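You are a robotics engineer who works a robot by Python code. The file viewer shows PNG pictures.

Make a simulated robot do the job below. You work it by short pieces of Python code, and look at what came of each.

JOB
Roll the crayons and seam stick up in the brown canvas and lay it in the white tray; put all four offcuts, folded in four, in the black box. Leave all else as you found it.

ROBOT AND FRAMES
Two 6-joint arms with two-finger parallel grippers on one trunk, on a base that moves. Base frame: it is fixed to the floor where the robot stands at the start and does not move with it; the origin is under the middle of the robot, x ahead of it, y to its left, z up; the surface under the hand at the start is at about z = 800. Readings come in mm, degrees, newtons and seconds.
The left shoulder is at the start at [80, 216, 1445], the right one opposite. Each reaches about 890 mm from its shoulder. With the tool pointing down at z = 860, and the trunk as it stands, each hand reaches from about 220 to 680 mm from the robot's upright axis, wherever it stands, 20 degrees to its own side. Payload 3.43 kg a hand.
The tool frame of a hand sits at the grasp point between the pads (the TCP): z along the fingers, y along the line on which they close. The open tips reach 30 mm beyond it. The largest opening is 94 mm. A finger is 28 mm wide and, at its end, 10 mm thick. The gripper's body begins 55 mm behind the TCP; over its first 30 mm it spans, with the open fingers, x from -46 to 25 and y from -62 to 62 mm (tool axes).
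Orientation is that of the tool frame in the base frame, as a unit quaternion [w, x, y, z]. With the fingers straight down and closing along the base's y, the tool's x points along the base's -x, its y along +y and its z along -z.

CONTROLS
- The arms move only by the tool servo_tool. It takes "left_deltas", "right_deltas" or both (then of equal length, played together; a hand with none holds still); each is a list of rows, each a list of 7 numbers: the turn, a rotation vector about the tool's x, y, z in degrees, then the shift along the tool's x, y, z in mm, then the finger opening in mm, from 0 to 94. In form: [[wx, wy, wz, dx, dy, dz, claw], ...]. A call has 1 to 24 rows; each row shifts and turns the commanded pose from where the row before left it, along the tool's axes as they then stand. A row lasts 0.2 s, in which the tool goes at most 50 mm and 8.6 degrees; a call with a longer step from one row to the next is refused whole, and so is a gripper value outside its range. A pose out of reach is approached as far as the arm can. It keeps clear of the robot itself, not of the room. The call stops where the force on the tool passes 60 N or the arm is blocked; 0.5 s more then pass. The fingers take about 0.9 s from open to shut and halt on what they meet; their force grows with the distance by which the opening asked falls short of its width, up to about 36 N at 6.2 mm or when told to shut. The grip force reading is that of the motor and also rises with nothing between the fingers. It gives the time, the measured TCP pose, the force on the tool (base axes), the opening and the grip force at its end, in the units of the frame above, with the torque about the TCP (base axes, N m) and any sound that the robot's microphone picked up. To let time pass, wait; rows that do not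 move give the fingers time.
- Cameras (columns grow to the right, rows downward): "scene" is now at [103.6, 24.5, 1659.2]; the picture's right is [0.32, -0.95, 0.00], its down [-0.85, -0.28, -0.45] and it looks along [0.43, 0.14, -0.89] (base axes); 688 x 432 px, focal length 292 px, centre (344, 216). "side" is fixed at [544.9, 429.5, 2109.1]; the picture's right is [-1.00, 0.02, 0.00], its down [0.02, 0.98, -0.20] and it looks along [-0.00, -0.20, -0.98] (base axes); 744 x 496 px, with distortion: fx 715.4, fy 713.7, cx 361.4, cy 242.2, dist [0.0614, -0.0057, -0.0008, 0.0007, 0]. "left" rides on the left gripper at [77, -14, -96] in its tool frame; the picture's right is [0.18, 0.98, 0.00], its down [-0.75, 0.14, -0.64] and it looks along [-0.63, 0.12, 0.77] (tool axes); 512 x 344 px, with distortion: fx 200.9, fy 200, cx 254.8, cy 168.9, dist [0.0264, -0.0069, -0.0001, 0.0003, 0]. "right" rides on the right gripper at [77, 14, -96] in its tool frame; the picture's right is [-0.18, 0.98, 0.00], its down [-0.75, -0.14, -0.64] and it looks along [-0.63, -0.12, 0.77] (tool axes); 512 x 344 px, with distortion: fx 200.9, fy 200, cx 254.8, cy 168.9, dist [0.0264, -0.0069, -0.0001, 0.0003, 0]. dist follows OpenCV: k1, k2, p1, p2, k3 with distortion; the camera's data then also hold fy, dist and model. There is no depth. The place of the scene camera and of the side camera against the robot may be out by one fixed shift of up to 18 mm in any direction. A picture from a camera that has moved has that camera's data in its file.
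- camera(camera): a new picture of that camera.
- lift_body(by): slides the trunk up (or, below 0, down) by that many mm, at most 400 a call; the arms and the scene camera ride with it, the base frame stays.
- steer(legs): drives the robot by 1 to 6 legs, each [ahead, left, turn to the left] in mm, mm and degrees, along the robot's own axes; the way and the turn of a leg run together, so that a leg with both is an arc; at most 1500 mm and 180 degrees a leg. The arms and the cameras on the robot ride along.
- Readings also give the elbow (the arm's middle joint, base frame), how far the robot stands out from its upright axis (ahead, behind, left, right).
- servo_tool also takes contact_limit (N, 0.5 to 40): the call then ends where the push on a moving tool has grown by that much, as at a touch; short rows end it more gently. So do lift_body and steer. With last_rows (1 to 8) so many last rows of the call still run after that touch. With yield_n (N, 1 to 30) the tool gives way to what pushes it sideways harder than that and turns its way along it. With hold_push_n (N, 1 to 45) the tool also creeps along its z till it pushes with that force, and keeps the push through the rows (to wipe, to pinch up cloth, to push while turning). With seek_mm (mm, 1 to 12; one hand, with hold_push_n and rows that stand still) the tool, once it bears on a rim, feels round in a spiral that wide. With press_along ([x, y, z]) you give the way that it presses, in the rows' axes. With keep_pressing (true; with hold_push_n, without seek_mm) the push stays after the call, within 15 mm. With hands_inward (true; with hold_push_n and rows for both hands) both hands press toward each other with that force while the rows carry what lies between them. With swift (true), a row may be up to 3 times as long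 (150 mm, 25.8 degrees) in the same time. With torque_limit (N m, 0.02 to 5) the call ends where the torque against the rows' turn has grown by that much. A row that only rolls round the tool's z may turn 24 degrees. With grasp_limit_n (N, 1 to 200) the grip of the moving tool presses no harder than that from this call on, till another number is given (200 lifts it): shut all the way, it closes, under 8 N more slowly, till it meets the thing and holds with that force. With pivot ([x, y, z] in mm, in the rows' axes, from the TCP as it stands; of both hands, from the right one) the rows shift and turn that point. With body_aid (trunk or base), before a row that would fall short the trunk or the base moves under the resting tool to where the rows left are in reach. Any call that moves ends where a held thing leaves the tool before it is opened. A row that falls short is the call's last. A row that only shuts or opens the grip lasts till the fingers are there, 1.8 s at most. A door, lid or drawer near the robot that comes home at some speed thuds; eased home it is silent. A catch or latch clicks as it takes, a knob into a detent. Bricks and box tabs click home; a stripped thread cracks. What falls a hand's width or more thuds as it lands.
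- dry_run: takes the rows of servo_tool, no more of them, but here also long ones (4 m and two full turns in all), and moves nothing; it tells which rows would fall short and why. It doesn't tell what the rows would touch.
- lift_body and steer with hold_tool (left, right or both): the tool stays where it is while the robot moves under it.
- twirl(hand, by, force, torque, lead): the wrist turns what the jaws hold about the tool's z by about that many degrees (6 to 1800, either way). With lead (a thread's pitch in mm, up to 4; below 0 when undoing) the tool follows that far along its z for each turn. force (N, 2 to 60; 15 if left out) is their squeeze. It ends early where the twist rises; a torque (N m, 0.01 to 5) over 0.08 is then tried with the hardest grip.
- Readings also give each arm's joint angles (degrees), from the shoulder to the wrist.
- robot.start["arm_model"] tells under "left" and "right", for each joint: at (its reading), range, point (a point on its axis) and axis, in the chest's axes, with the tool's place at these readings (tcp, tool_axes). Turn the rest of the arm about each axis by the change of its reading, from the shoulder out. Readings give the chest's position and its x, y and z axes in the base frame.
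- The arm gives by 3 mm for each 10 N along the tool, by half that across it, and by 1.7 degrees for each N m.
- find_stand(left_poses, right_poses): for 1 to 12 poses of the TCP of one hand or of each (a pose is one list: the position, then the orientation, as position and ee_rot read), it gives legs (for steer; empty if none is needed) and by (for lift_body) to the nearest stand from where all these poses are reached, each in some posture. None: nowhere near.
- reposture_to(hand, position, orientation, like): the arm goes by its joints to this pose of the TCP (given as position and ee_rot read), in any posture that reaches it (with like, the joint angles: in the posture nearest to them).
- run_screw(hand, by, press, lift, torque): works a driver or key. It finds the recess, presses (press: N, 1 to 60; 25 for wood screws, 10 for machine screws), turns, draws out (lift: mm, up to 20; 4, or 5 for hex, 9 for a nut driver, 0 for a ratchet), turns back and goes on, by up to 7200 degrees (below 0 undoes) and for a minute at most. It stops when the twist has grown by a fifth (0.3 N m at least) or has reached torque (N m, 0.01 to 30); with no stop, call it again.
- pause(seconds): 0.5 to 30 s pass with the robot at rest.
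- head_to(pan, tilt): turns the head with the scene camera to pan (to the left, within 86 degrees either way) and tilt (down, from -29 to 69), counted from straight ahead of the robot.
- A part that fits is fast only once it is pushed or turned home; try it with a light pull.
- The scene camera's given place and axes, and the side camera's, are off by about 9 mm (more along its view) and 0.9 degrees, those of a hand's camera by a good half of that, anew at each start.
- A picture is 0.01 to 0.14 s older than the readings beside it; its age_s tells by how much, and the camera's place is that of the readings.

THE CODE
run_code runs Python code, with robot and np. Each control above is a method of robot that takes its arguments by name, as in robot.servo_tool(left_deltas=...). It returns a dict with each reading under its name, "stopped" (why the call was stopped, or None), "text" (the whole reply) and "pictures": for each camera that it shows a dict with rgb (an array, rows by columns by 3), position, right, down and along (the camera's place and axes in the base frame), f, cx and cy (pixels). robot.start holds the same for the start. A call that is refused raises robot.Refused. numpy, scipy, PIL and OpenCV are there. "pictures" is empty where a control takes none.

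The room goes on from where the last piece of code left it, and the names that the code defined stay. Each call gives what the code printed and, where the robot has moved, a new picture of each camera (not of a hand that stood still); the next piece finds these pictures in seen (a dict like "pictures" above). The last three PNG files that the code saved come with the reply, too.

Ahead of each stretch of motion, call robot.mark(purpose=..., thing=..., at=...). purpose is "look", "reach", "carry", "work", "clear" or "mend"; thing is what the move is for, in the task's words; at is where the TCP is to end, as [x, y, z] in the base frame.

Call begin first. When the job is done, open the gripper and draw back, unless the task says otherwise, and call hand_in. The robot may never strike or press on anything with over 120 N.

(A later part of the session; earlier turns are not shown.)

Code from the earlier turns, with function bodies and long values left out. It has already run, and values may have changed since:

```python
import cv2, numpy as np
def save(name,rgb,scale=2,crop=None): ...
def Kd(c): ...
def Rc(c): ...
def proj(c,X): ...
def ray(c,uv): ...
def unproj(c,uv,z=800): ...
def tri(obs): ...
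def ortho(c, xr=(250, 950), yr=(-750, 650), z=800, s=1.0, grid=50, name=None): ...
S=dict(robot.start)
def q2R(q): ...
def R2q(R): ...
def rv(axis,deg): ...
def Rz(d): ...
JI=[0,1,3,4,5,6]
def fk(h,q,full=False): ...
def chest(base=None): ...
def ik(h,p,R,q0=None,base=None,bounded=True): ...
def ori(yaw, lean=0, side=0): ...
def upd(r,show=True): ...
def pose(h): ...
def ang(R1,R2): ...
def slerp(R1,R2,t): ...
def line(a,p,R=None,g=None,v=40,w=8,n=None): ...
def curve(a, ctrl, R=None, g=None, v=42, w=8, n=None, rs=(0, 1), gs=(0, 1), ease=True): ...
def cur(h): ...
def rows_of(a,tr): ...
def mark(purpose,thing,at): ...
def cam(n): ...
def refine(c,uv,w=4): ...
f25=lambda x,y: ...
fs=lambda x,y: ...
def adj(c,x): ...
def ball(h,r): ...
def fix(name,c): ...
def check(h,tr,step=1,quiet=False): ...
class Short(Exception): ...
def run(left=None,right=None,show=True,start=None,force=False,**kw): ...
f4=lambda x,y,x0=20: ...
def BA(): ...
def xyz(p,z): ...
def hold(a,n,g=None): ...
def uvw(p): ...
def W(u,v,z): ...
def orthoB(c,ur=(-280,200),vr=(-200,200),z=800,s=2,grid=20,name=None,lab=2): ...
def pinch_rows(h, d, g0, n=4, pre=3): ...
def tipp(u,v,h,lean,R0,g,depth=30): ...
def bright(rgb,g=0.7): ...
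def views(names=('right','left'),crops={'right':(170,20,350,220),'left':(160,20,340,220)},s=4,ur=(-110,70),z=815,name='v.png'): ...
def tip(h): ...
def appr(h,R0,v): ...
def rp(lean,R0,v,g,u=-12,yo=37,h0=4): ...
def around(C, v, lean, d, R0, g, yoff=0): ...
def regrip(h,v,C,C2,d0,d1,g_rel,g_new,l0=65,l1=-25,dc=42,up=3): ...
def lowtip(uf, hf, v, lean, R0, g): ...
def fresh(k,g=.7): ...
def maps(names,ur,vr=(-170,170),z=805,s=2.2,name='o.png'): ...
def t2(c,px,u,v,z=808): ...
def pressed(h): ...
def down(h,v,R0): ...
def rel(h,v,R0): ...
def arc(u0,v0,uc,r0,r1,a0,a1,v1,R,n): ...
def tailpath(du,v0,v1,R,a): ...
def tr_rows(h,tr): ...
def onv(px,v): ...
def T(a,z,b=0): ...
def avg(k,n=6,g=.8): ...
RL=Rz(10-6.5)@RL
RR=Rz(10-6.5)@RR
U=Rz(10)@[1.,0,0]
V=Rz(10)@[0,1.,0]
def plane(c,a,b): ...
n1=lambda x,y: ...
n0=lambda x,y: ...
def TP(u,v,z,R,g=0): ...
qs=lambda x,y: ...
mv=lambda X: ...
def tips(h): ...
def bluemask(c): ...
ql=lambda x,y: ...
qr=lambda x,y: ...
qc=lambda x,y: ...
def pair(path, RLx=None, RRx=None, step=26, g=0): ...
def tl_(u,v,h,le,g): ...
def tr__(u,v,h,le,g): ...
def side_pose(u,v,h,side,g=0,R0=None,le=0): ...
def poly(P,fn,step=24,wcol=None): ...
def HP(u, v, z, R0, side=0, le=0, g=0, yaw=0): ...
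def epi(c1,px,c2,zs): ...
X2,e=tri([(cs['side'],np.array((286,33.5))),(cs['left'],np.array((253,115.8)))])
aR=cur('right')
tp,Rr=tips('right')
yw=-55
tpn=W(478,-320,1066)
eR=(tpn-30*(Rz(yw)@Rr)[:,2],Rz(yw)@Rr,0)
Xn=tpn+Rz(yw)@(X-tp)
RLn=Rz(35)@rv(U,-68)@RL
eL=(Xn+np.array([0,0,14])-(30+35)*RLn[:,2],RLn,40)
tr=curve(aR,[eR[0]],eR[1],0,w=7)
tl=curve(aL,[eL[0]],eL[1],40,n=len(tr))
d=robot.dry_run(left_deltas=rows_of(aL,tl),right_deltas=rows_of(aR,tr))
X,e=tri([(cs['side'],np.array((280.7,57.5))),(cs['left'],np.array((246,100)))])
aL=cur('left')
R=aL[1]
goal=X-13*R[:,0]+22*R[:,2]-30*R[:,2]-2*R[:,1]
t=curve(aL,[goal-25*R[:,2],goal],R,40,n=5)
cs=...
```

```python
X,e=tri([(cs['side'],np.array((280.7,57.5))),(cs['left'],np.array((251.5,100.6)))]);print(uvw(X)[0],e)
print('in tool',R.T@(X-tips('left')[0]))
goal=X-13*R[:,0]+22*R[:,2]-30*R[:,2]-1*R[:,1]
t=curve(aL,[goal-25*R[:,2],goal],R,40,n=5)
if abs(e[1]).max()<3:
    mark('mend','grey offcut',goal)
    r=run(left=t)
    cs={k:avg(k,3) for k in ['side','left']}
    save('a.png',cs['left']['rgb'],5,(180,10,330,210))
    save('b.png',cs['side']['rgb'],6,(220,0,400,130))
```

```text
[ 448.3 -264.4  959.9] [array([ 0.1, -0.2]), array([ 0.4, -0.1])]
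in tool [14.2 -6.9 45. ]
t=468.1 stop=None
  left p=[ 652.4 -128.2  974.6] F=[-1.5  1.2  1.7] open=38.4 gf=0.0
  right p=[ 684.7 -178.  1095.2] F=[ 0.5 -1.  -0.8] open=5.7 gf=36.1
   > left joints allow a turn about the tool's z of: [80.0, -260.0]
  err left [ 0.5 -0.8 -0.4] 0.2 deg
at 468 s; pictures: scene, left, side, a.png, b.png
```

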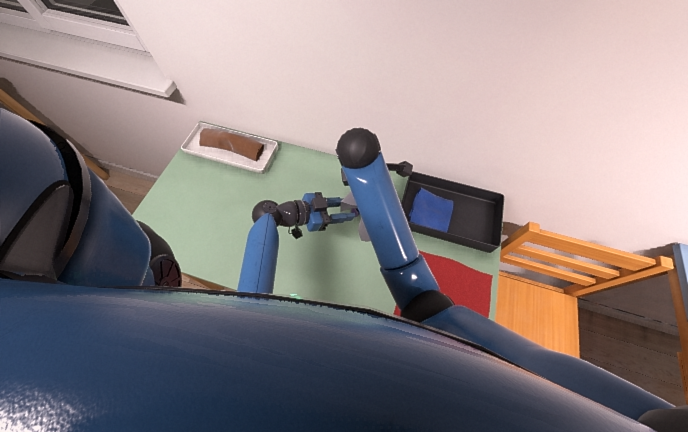

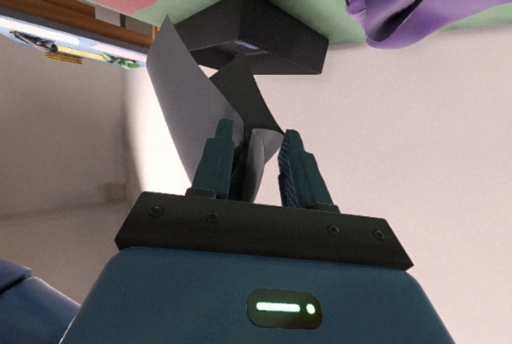

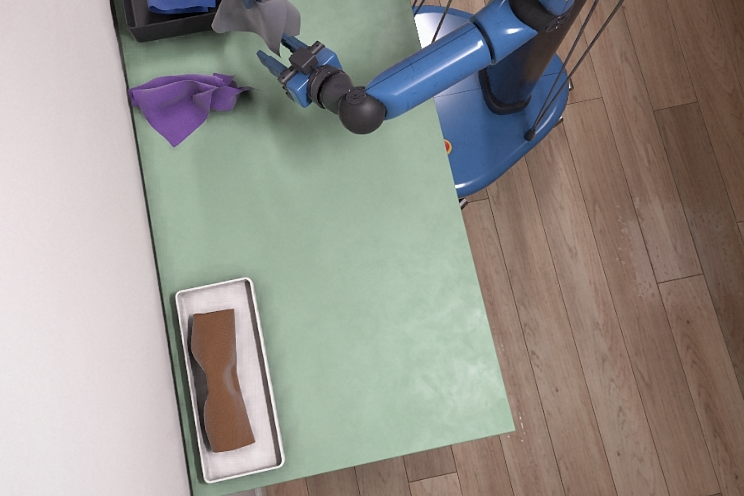

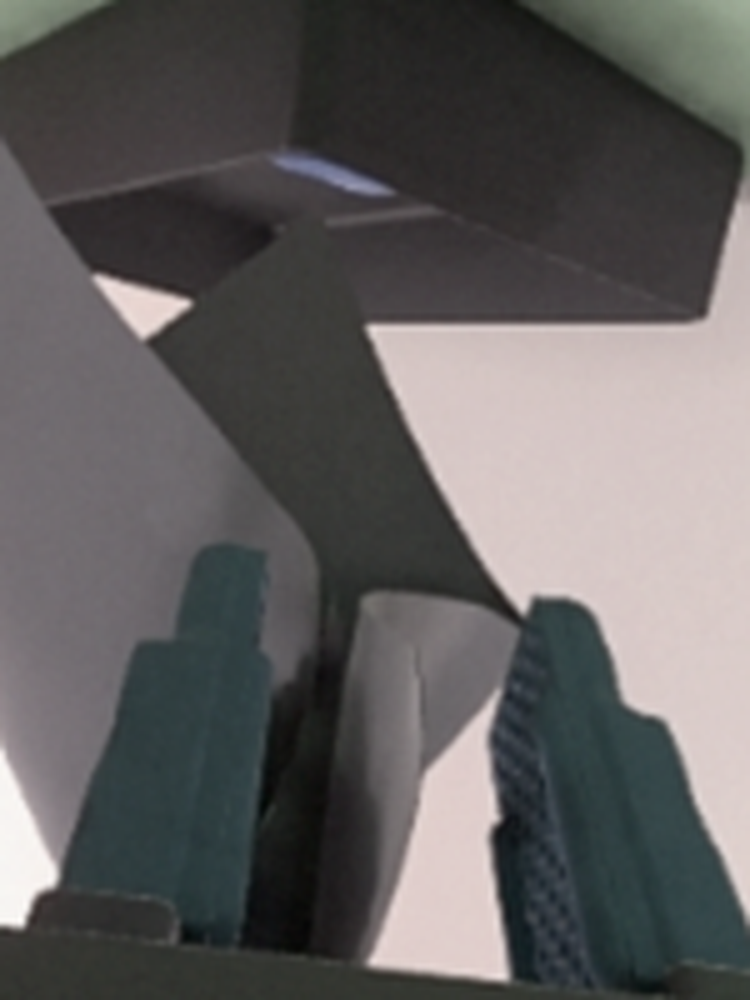

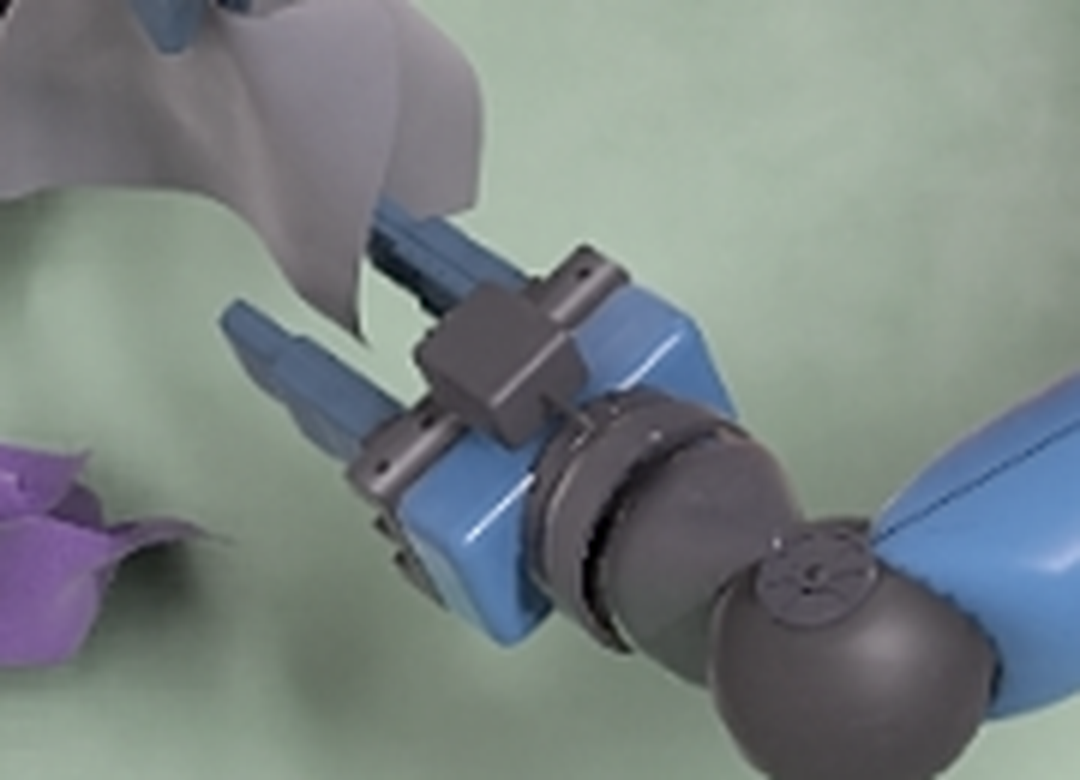

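```python
aL=cur('left')
mark('mend','grey offcut',aL[0])
r=run(left=hold(aL,4,0))
aL=cur('left');aR=cur('right')
tL=tip('left');tR=tip('right');print(tL,tR)
# first both come toward me, left rising; right then opens and leaves
mL=(aL[0]-35*U+np.array([0,0,55])+8*V,aL[1],0); mR=(aR[0]-45*U-12*V,aR[1],0)
tl=line(aL,mL[0],mL[1],0,n=3);tr=line(aR,mR[0],mR[1],0,n=3)
tl+=hold(tl[-1],2);tr+=hold(tr[-1],2,40)
eL=HP(450,-215,1140,RL,8,45,0)
eR=HP(430,-410,935,RR,-66,10,40)
tr+=curve(tr[-1],[W(430,-420,1110),W(425,-470,1030),eR[0]],eR[1],40,n=12)
tl+=curve(tl[-1],[W(415,-215,1060),eL[0]],eL[1],0,n=12)
check('left',tl);check('right',tr)
for t,a in((tl,aL),(tr,aR)):
    x=np.array(rows_of(a,t));print(np.linalg.norm(x[:,:3],axis=1).max(),np.linalg.norm(x[:,3:6],axis=1).max())
d=robot.dry_run(left_deltas=rows_of(aL,tl),right_deltas=rows_of(aR,tr));print(d['text'],len(tr))
```

```text
t=470.0 stop=None
  left p=[ 652.6 -127.9  974.4] F=[-1.7  1.1  1.5] open=5.9 gf=35.8
  right p=[ 684.8 -178.  1095.1] F=[ 0.7 -1.  -0.7] open=5.7 gf=35.8
   > left joints allow a turn about the tool's z of: [80.0, -260.0]
  err left [ 0.2  0.3 -0.2] 0.0 deg
[ 462.5 -286.3  163.2] [ 478.3 -319.9  266.4]
check left n 17 err 0.0 jump 6 end [ -0.1 -14.  146.3   5.7 -87.  -84.6] J6min -87 J4min 102
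check right n 17 err 0.0 jump 7 end [ -0.2  -5.1  86.3  67.7 -76.2 -98.2] J6min -114 J4min 86
5.5832455728484724 21.89368249823078
6.469310538324265 24.179983095533963
every row is in reach 17
at 471 s; pictures: scene, left, side
```

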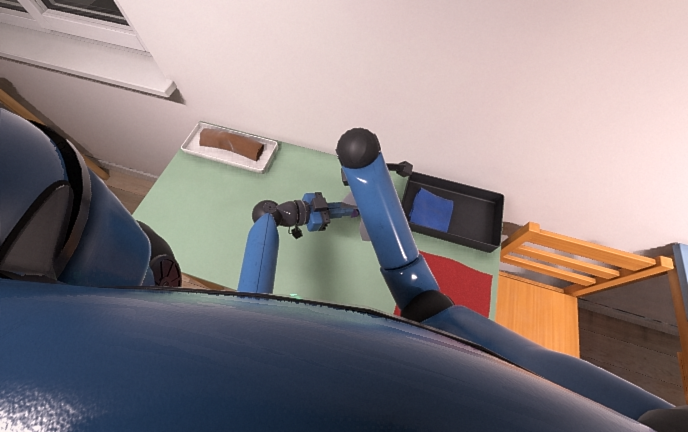

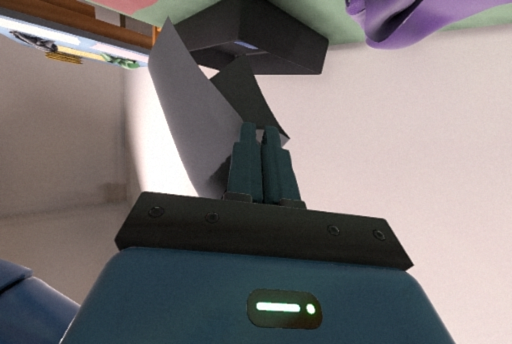

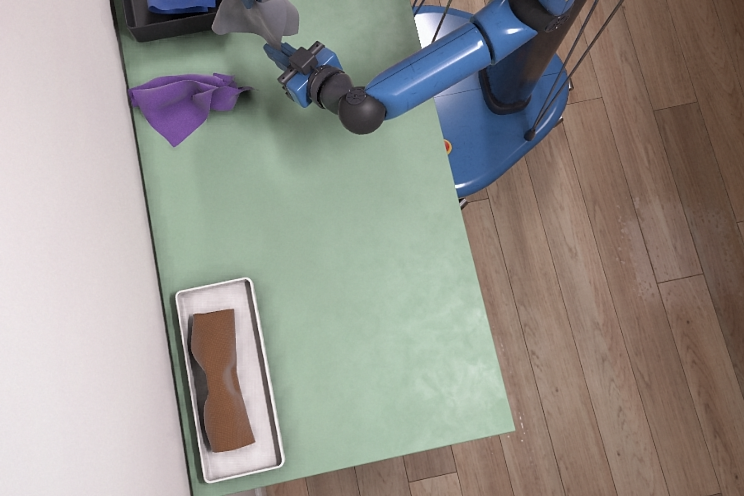

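```python
mark('mend','grey offcut',eL[0])
r=run(left=tl,right=tr)
cs={k:avg(k,4) for k in ['scene','side','left','right']}
save('a.png',cs['right']['rgb'],2.4)
save('b.png',cs['side']['rgb'],6,(220,0,400,150))
save('c.png',cs['scene']['rgb'],6,(260,150,430,300))
```

```text
t=475.5 stop=None
  left p=[ 625.6  -80.4 1161.3] F=[-1.4  1.9  1.5] open=5.5 gf=36.2
  right p=[ 660.8 -303.4  947.6] F=[0.4 1.1 2.2] open=39.7 gf=0.0
   > left joints allow a turn about the tool's z of: [80.0, -250.0]
   > right joints allow a turn about the tool's z of: [270.0, -70.0]
  err left [-0.5 -0.   0.3] 0.1 deg
  err right [-0.4 -0.8  0.6] 0.2 deg
at 478 s; pictures: scene, right, left, side, a.png, b.png, c.png
```

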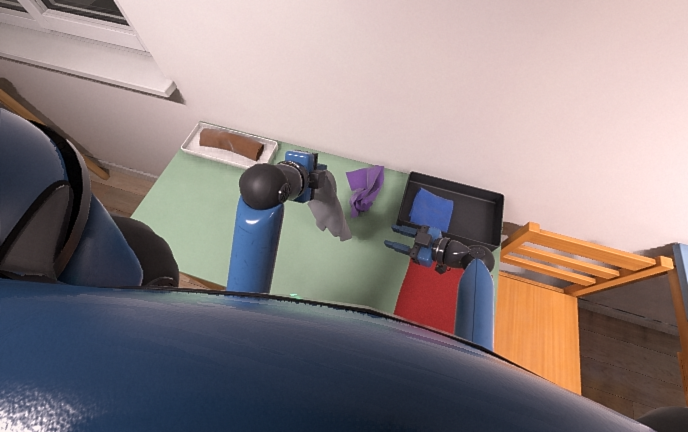

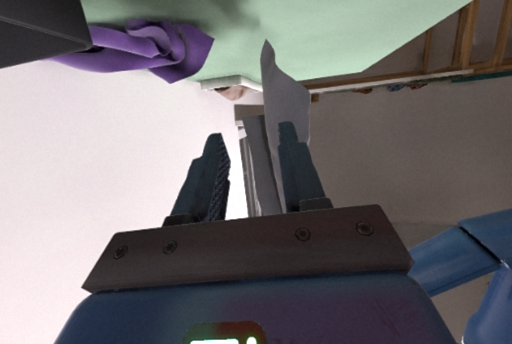

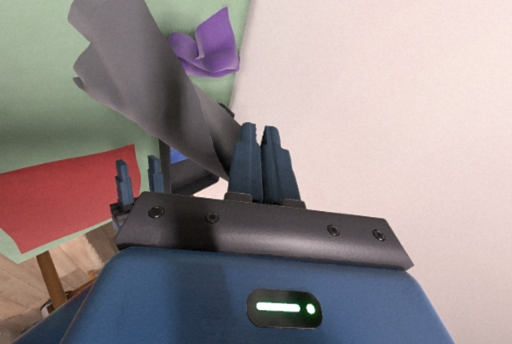

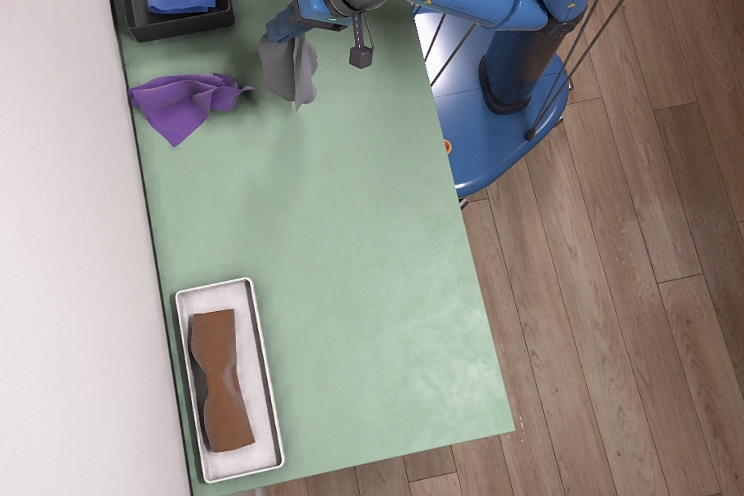

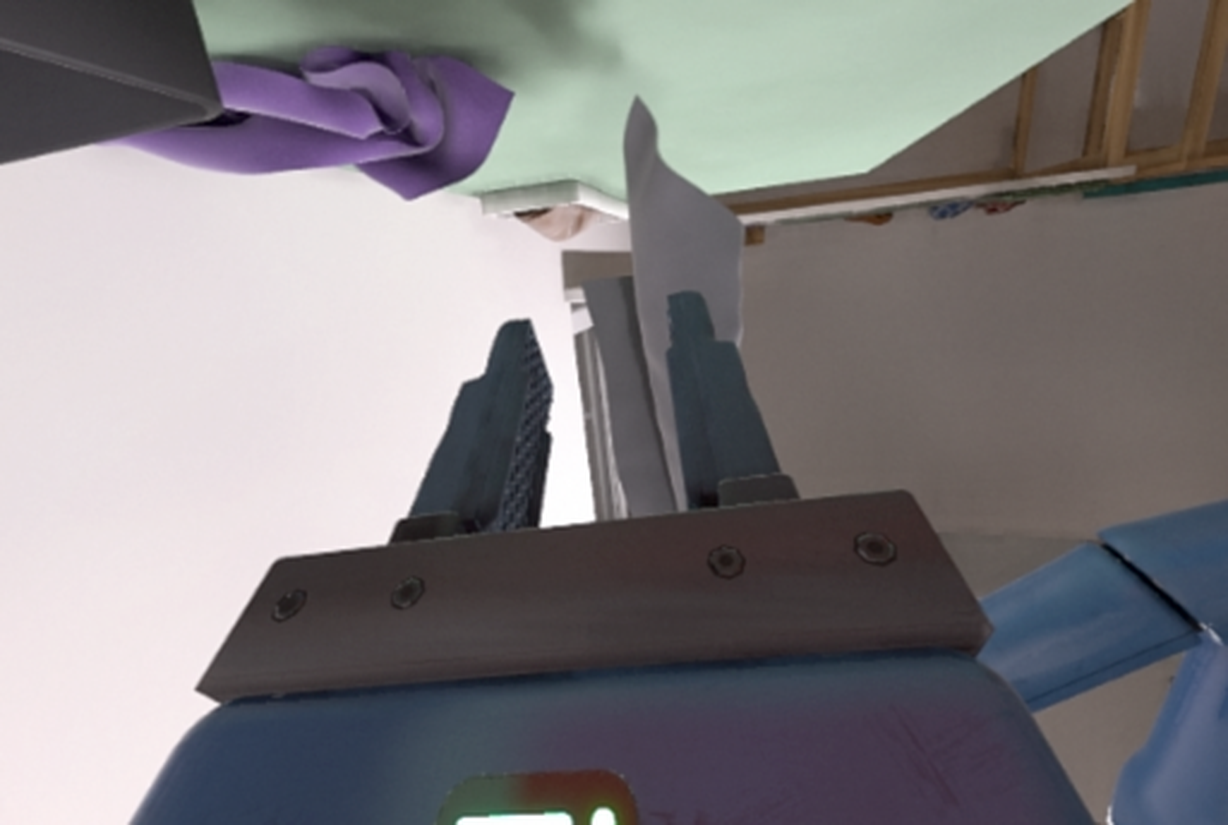

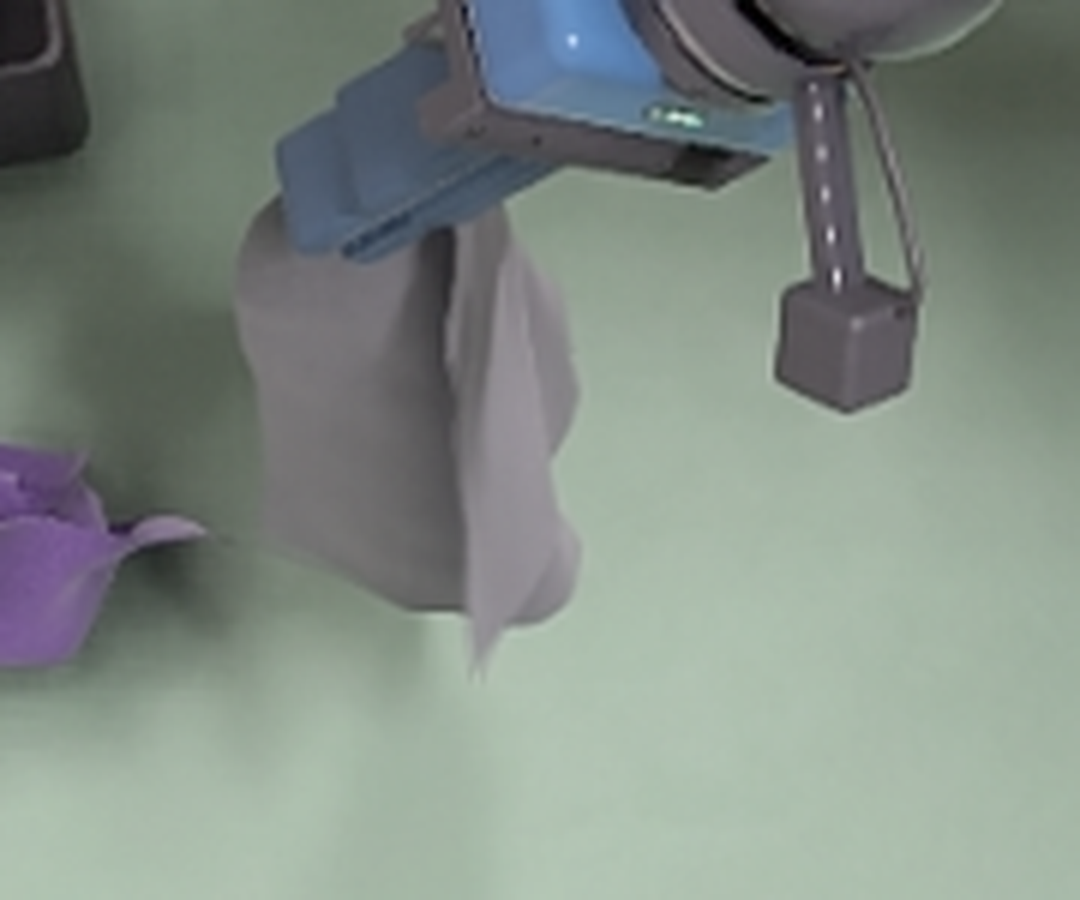

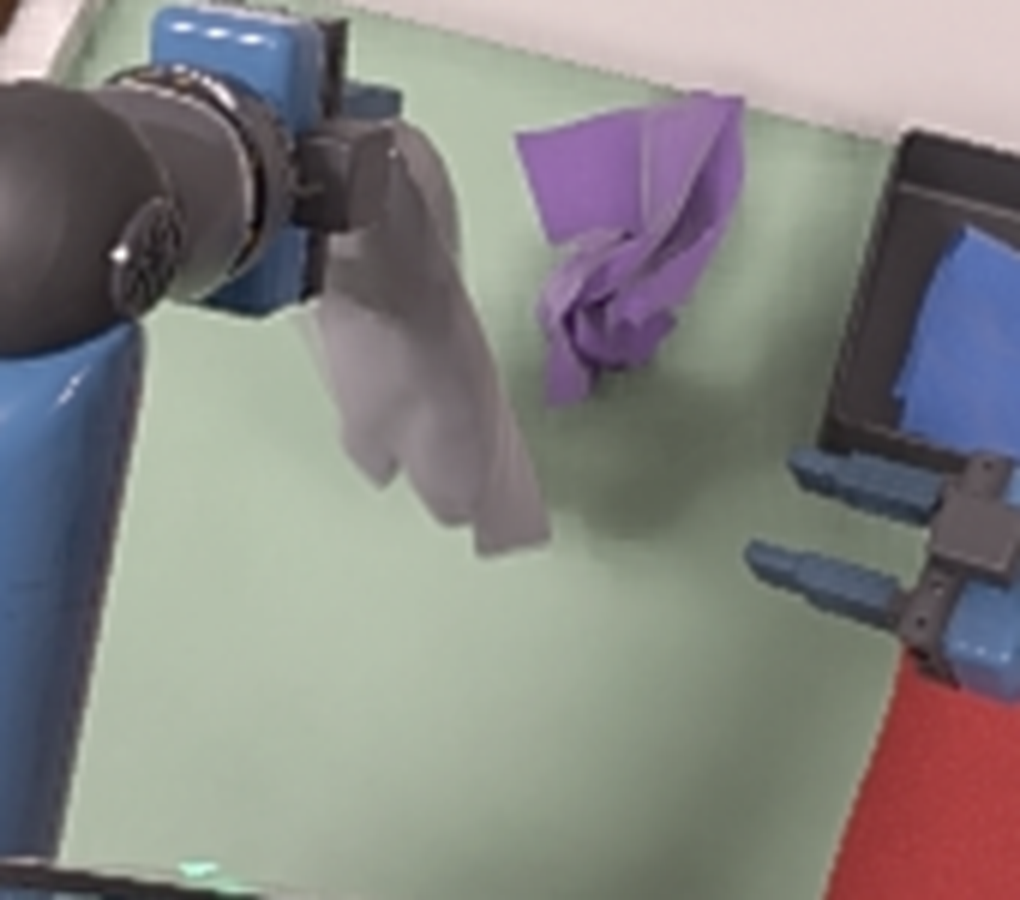

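```python
tp=tips('left')[0]
for nm,obs in [('far',[('side',(263.5,90)),('right',(242.7,118))]),('bottom',[('scene',(351.5,240)),('right',(265.5,40))])]:
    X,e=tri([(cs[k],np.array(px,float)) for k,px in obs]);print(nm,uvw(X)[0],e,np.linalg.norm(X-tp),{k:proj(cs[k],X)[0] for k in cs})
for z in (880,900,920,940):
    X=unproj(cs['side'],[(299.5,113)],z)[0];print(z,uvw(X)[0],np.linalg.norm(X-tp).round(),{k:proj(cs[k],X)[0] for k in cs})
save('a.png',cs['left']['rgb'],4,(50,0,310,210))
save('b.png',cs['right']['rgb'],5,(200,20,350,220))
```

```text
far [ 490.7 -228.9  920.1] [array([-0.2, -0. ]), array([ 0.2, -0.1])] 224.4514920266174 {'scene': array([334.1, 201.9]), 'side': array([263.3,  90. ]), 'left': array([164.3,  42.2]), 'right': array([242.9, 117.9])}
bottom [ 426.3 -308.4  836.6] [array([ 0.5, -1.5]), array([ 4.1, -2.7])] 318.60052339360857 {'scene': array([352. , 238.5]), 'side': array([294.7,  63.4]), 'left': array([97.1, 73.3]), 'right': array([269.6,  37.3])}
880 [ 435.7 -190.1  880. ] 262.0 {'scene': array([316.9, 219.6]), 'side': array([299.5, 113. ]), 'left': array([ 95.3, -15.4]), 'right': array([277.7,  89.7])}
900 [ 435.6 -182.   900. ] 243.0 {'scene': array([313.9, 216. ]), 'side': array([299.5, 113. ]), 'left': array([100.9, -19.1]), 'right': array([279.1, 102.1])}
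920 [ 435.5 -173.9  920. ] 225.0 {'scene': array([310.7, 212.2]), 'side': array([299.5, 113. ]), 'left': array([107.3, -23.3]), 'right': array([280.3, 113.6])}
940 [ 435.5 -165.7  940. ] 207.0 {'scene': array([307.4, 208.3]), 'side': array([299.5, 113. ]), 'left': array([114.5, -28. ]), 'right': array([281.4, 124.4])}
at 478 s; pictures: a.png, b.png
```

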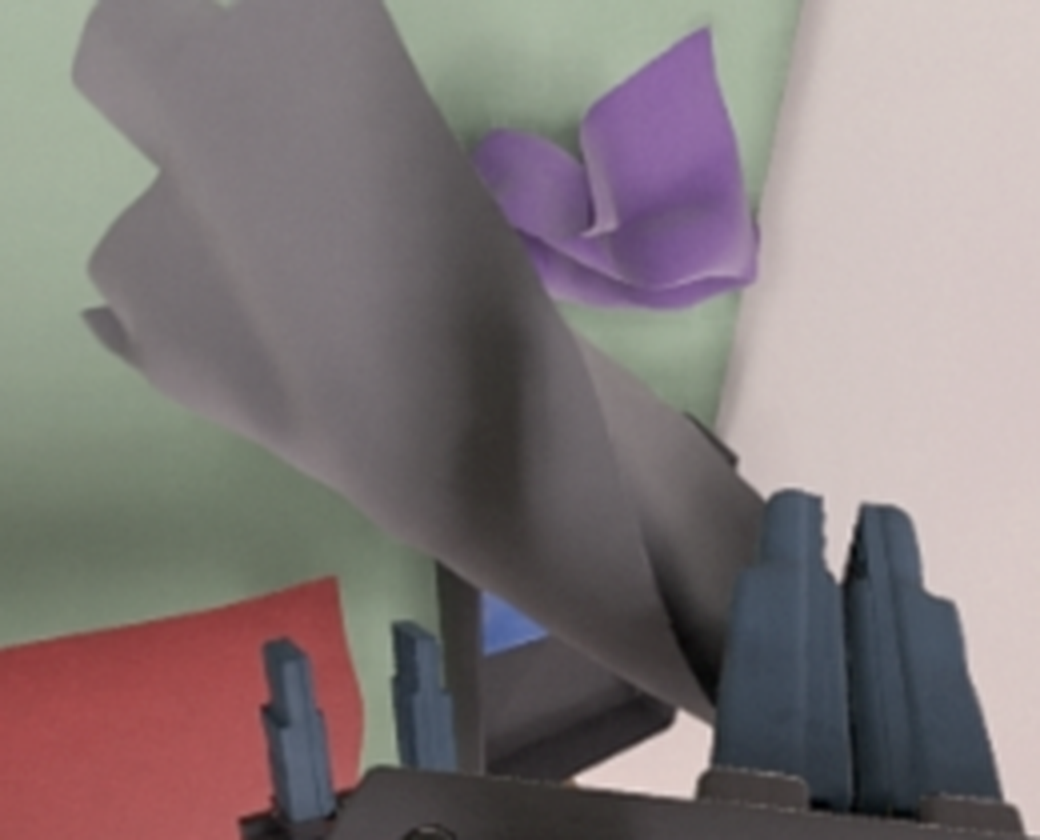

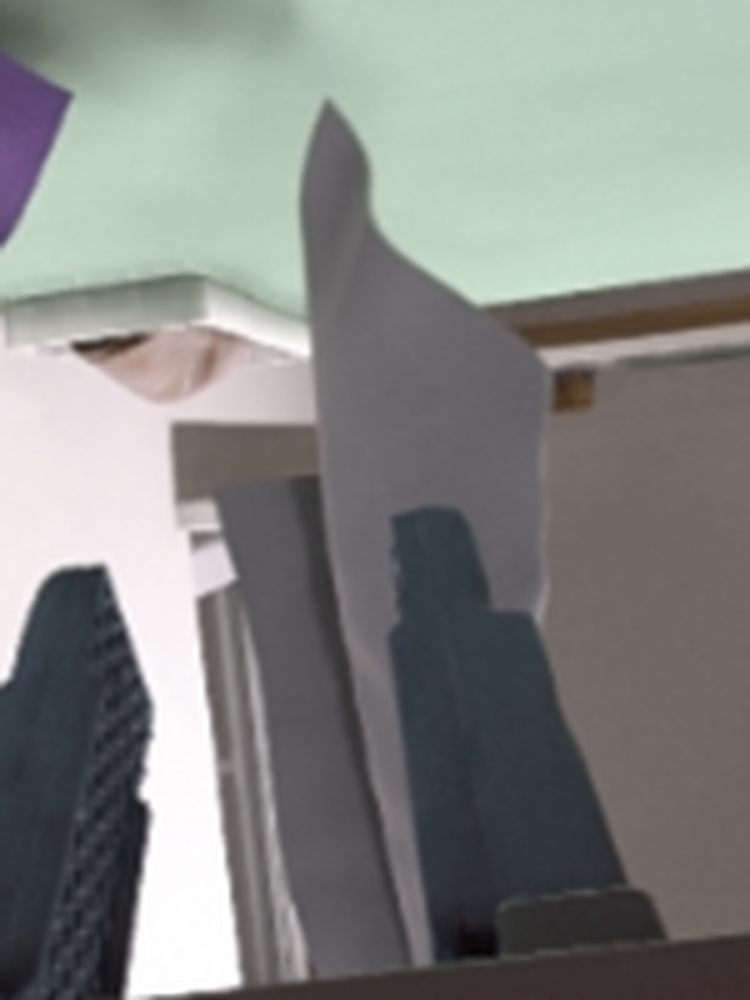

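```python
q=np.array(S['left_joint angles']);aL=cur('left')
for yaw,side,le,u,v in [(0,-35,30,450,-215),(0,-40,35,460,-180),(0,-30,40,460,-200),(-30,-30,40,460,-200),(-45,-25,45,460,-200),(-70,0,50,460,-215)]:
    e=HP(u,v,1140,Rz(yaw)@RL,side,le,0);q2,er=ik('left',e[0],e[1],q)
    R=e[1];bis=R[:,2]*np.cos(np.radians(67))-R[:,0]*np.sin(np.radians(67))
    t=curve(aL,[e[0]],e[1],0,w=7)
    d=robot.dry_run(left_deltas=rows_of(aL,t))
    print(yaw,side,le,q2[JI],round(er,1),'bis',np.round([bis@U,bis@V,bis[2]],2),'n',np.round([R[:,1]@U,R[:,1]@V,R[2,1]],2),d['text'][:90])
```

```text
0 -35 30 [ -28.6   -0.2  133.4  -45.8 -109.8  -96.6] 0.0 bis [ 0.2 -0.6 -0.8] n [ 0.9 -0.3  0.4] every row is in reach
0 -40 35 [-24.2  -5.1 134.5 -46.4 -99.2 -99.7] 0.0 bis [ 0.2 -0.5 -0.8] n [ 0.8 -0.4  0.4] every row is in reach
0 -30 40 [-22.9  -7.5 138.6 -37.2 -95.9 -94.4] 0.0 bis [ 0.2 -0.7 -0.7] n [ 0.8 -0.3  0.6] every row is in reach
-30 -30 40 [ -22.9   -7.5  138.6  -37.2  -95.9 -124.5] 0.0 bis [-0.1 -0.4 -0.9] n [ 0.7 -0.7  0.2] every row is in reach
-45 -25 45 [ -19.8  -11.6  141.2  -31.3  -88.5 -137. ] 0.0 bis [-0.2 -0.3 -0.9] n [ 0.5 -0.8  0.1] every row is in reach
-70 0 50 [  -6.5  -16.1  145.    -4.9  -79.1 -155. ] 0.0 bis [-0.3 -0.3 -0.9] n [ 0.2 -0.9  0.3] every row is in reach
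at 482 s; pictures: scene, side
```

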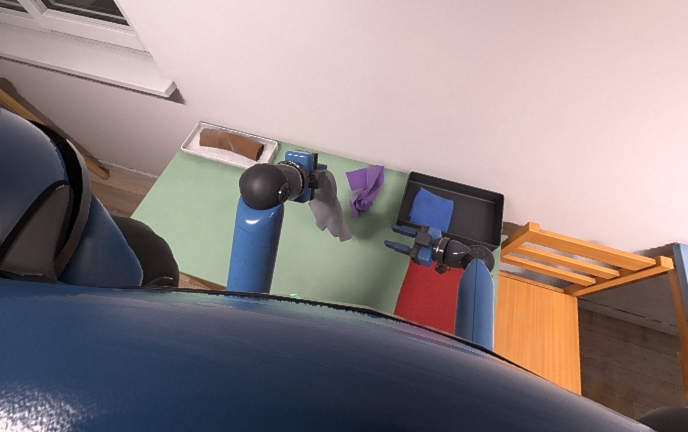

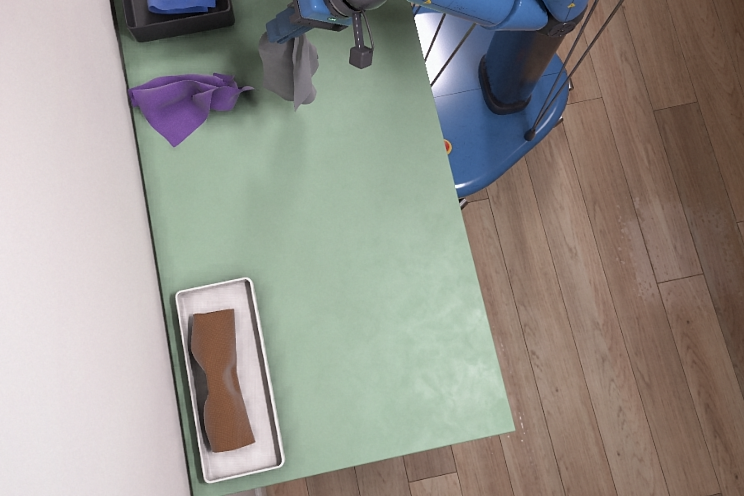

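```python
R=Rz(-35)@rv(U,56)@RL
e=TP(465,-190,1140,R)
t=curve(aL,[e[0]],e[1],0,w=7)
er=check('left',t)
d=robot.dry_run(left_deltas=rows_of(aL,t));print(d['text'],len(t))
if er<1 and 'short' not in d['text']:
    mark('mend','grey offcut',e[0])
    r=run(left=t)
    cs={k:avg(k,4) for k in ['scene','side','left','right']}
    save('a.png',cs['right']['rgb'],5,(200,20,350,220))
    save('b.png',cs['side']['rgb'],6,(220,0,400,170))
    save('c.png',cs['scene']['rgb'],6,(260,150,430,300))
```

```text
check left n 11 err 0.0 jump 7 end [ -29.7    0.4  125.2  -58.7 -105.2 -123. ] J6min -106 J4min 125
every row is in reach 11
t=487.7 stop=None
  left p=[ 647.8  -75.2 1156.5] F=[-0.3  0.4  2.3] open=4.9 gf=36.1
  right p=[ 661.1 -303.4  947.2] F=[-1.2  1.2  1.6] open=39.7 gf=0.0
   > left joints allow a turn about the tool's z of: [50.0, -290.0]
  err left [ 0.4 -0.3 -0.3] 0.2 deg
at 490 s; pictures: scene, left, side, a.png, b.png, c.png
```

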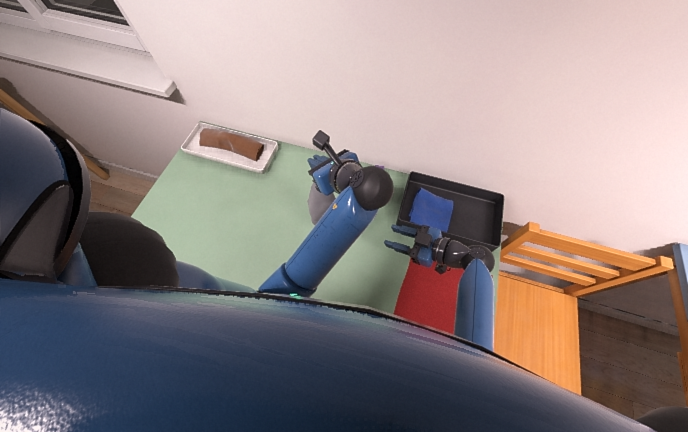

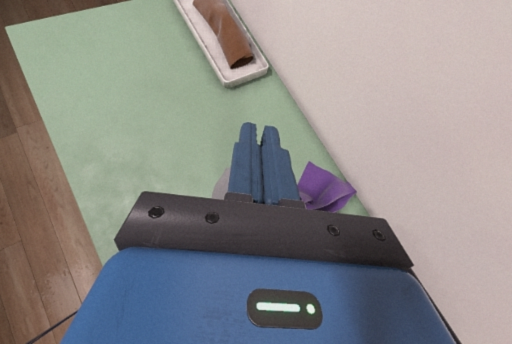

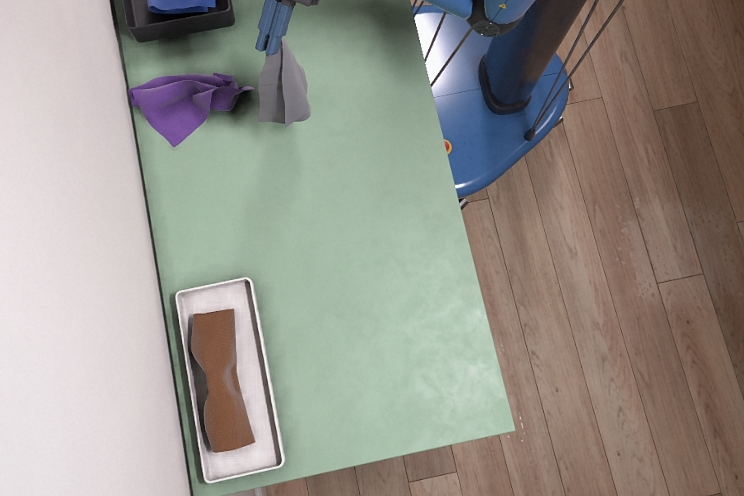

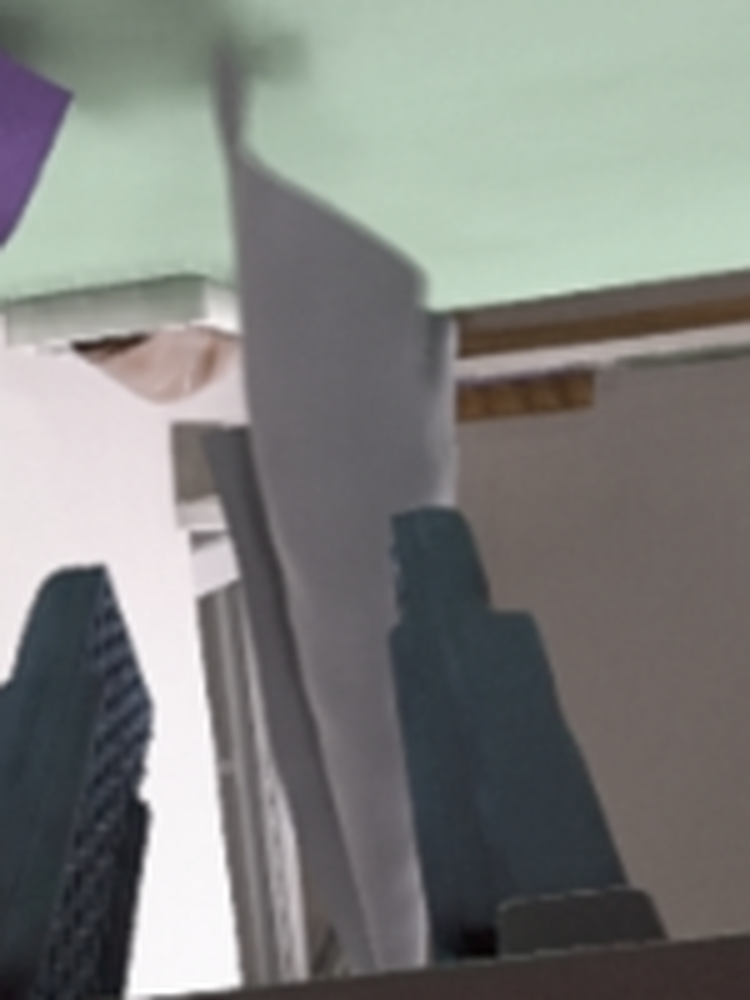

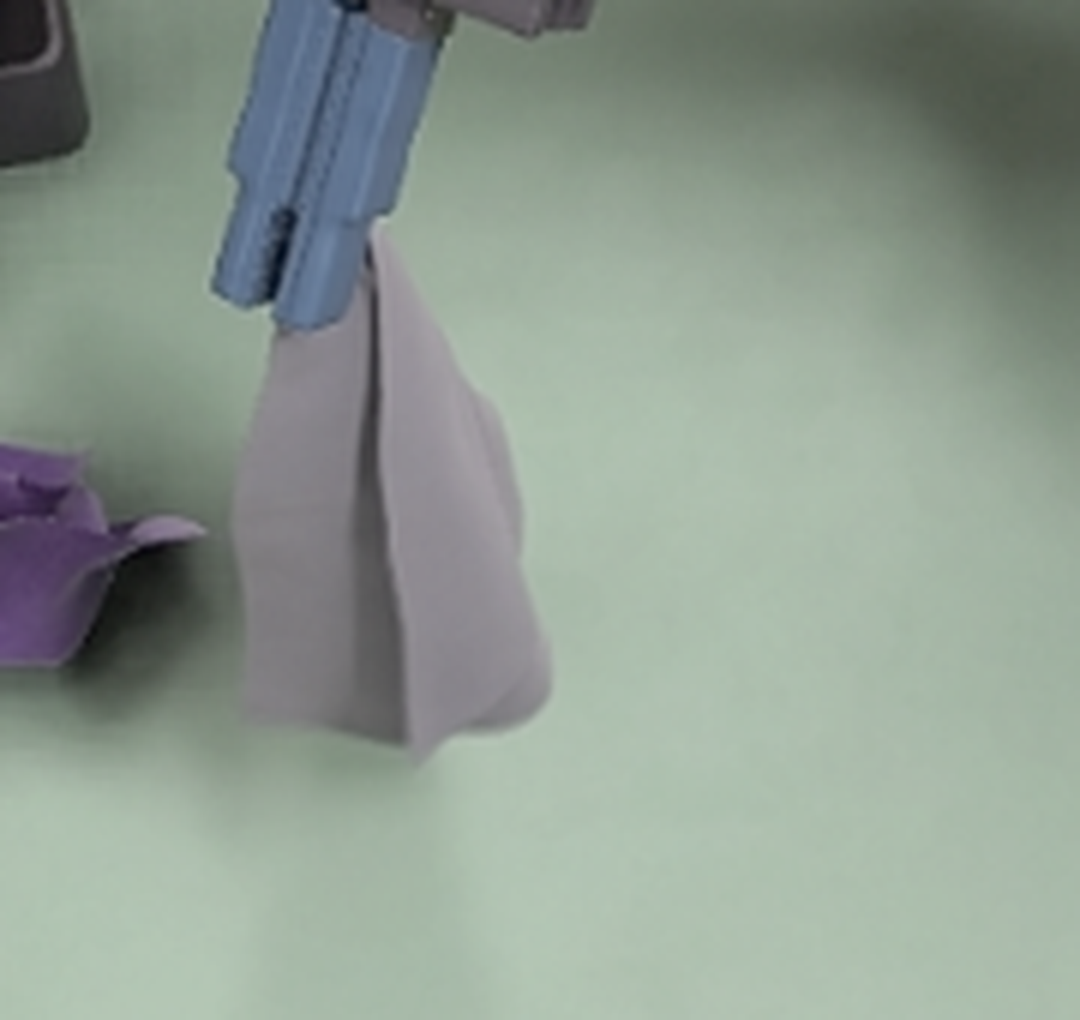

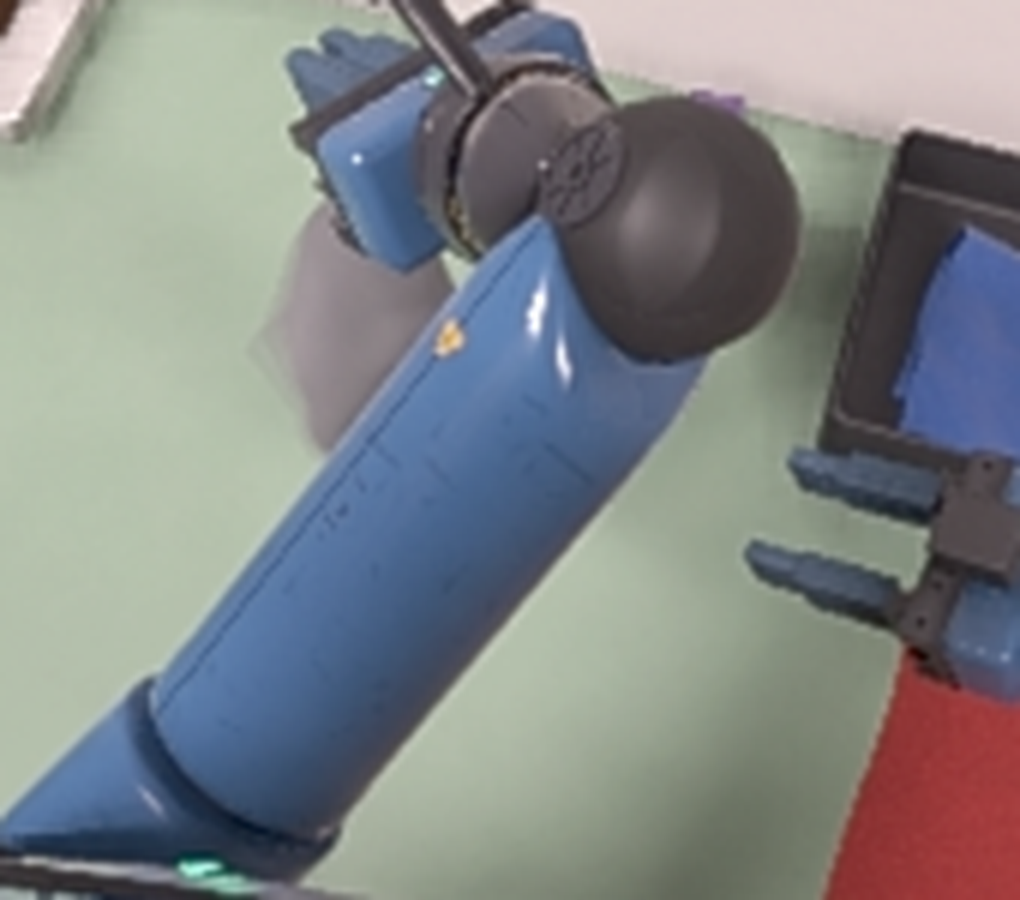

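```python
aL=cur('left');tp,R0=tips('left')
n=14;t=[]
for s in np.arange(1,n+1)/n:
    s=.5*s+.25*(1-np.cos(np.pi*s))
    R=Rz(-88*s)@R0;p=tp+(W(450,-235,1145)-tp)*s+25*np.sin(np.pi*s)*U
    t.append((p-30*R[:,2],R,0))
er=check('left',t)
x=np.array(rows_of(aL,t));print(np.linalg.norm(x[:,:3],axis=1).max())
d=robot.dry_run(left_deltas=rows_of(aL,t));print(d['text'],len(t))
if er<1 and 'short' not in d['text']:
    mark('mend','grey offcut',t[-1][0])
    r=run(left=t)
    upd(robot.pause(seconds=2),False)
    cs={k:avg(k,3) for k in ['scene','side','left','right']}
    save('a.png',cs['right']['rgb'],5,(200,20,350,220))
    save('b.png',cs['side']['rgb'],6,(220,0,400,170))
    save('c.png',cs['scene']['rgb'],6,(260,150,430,300))
```

```text
check left n 14 err 98.6 jump 11 end [ -17.5  -26.2  145.2   -9.3  -59.8 -172. ] J6min -103 J4min 127
8.038317689896058
left hand would fall short: row 9, 10, 11, 12, 13, 14 (row 9: joint 6 at its end (1 is at the shoulder); short by 3.0 mm and 6.0 degrees; another posture of the arm reaches the last pose; with body_aid the robot looks for a place from which the rows are in reach) 14
at 493 s; pictures: scene, side
```

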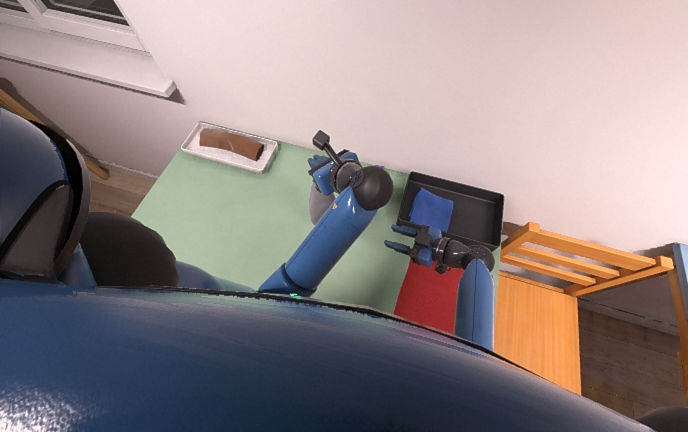

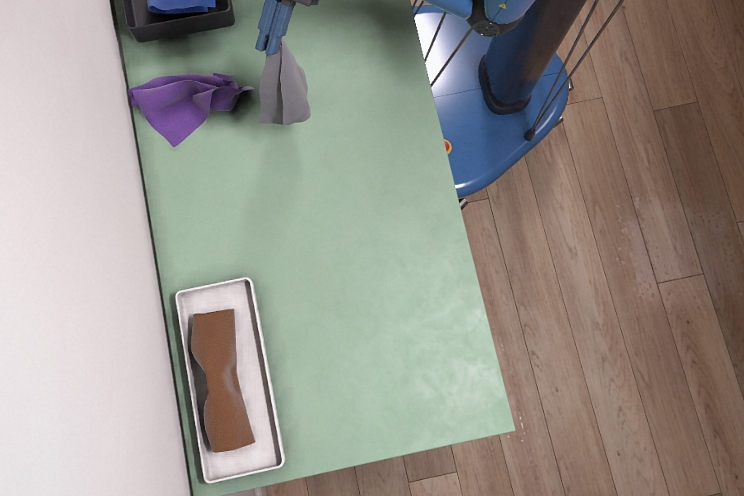

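```python
aL=cur('left');q=np.array(S['left_joint angles'])
best=None
for yaw,side,le in [(-62,25,35),(-70,25,35),(-75,25,32),(-80,25,30),(-70,32,30)]:
    e=HP(450,-240,1145,Rz(yaw)@RL,side,le,0);q2,er=ik('left',e[0],e[1],q);print(yaw,side,le,q2[JI],round(er,1))
e=HP(450,-240,1145,Rz(-70)@RL,27,33,0)
t=curve(aL,[e[0]],e[1],0,w=7)
er=check('left',t)
d=robot.dry_run(left_deltas=rows_of(aL,t));print(d['text'],len(t))
if er<1 and 'short' not in d['text']:
    mark('mend','grey offcut',t[-1][0])
    r=run(left=t)
    upd(robot.pause(seconds=2),False)
    cs={k:avg(k,3) for k in ['scene','side','left','right']}
    save('a.png',cs['right']['rgb'],5,(200,20,350,220))
    save('b.png',cs['side']['rgb'],6,(220,0,400,170))
    save('c.png',cs['scene']['rgb'],6,(260,150,430,300))
```

```text
-62 25 35 [   7.8   -6.4  142.9   25.4 -100.4 -139.1] 0.0
-70 25 35 [   7.8   -6.4  142.9   25.4 -100.4 -147.1] 0.0
-75 25 32 [   8.2   -3.9  141.8   26.5 -104.7 -151.5] 0.0
-80 25 30 [   8.3   -2.3  141.    27.2 -107.4 -156.1] 0.0
-70 32 30 [  13.    -3.3  139.2   35.5 -105.2 -145.2] 0.0
check left n 10 err 0.0 jump 10 end [   9.5   -5.   141.8   28.6 -102.7 -146.4] J6min -104 J4min 129
every row is in reach 10
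t=499.0 stop=None
  left p=[ 634.1  -94.5 1166.4] F=[1.7 0.6 1.2] open=5.1 gf=35.5
  right p=[ 661.2 -303.1  947.2] F=[-1.5  1.4 -0.1] open=39.7 gf=0.1
   > left joints allow a turn about the tool's z of: [20.0, -310.0]
  err left [ 0.3  1.3 -1. ] 0.5 deg
at 502 s; pictures: scene, left, side, a.png, b.png, c.png
```

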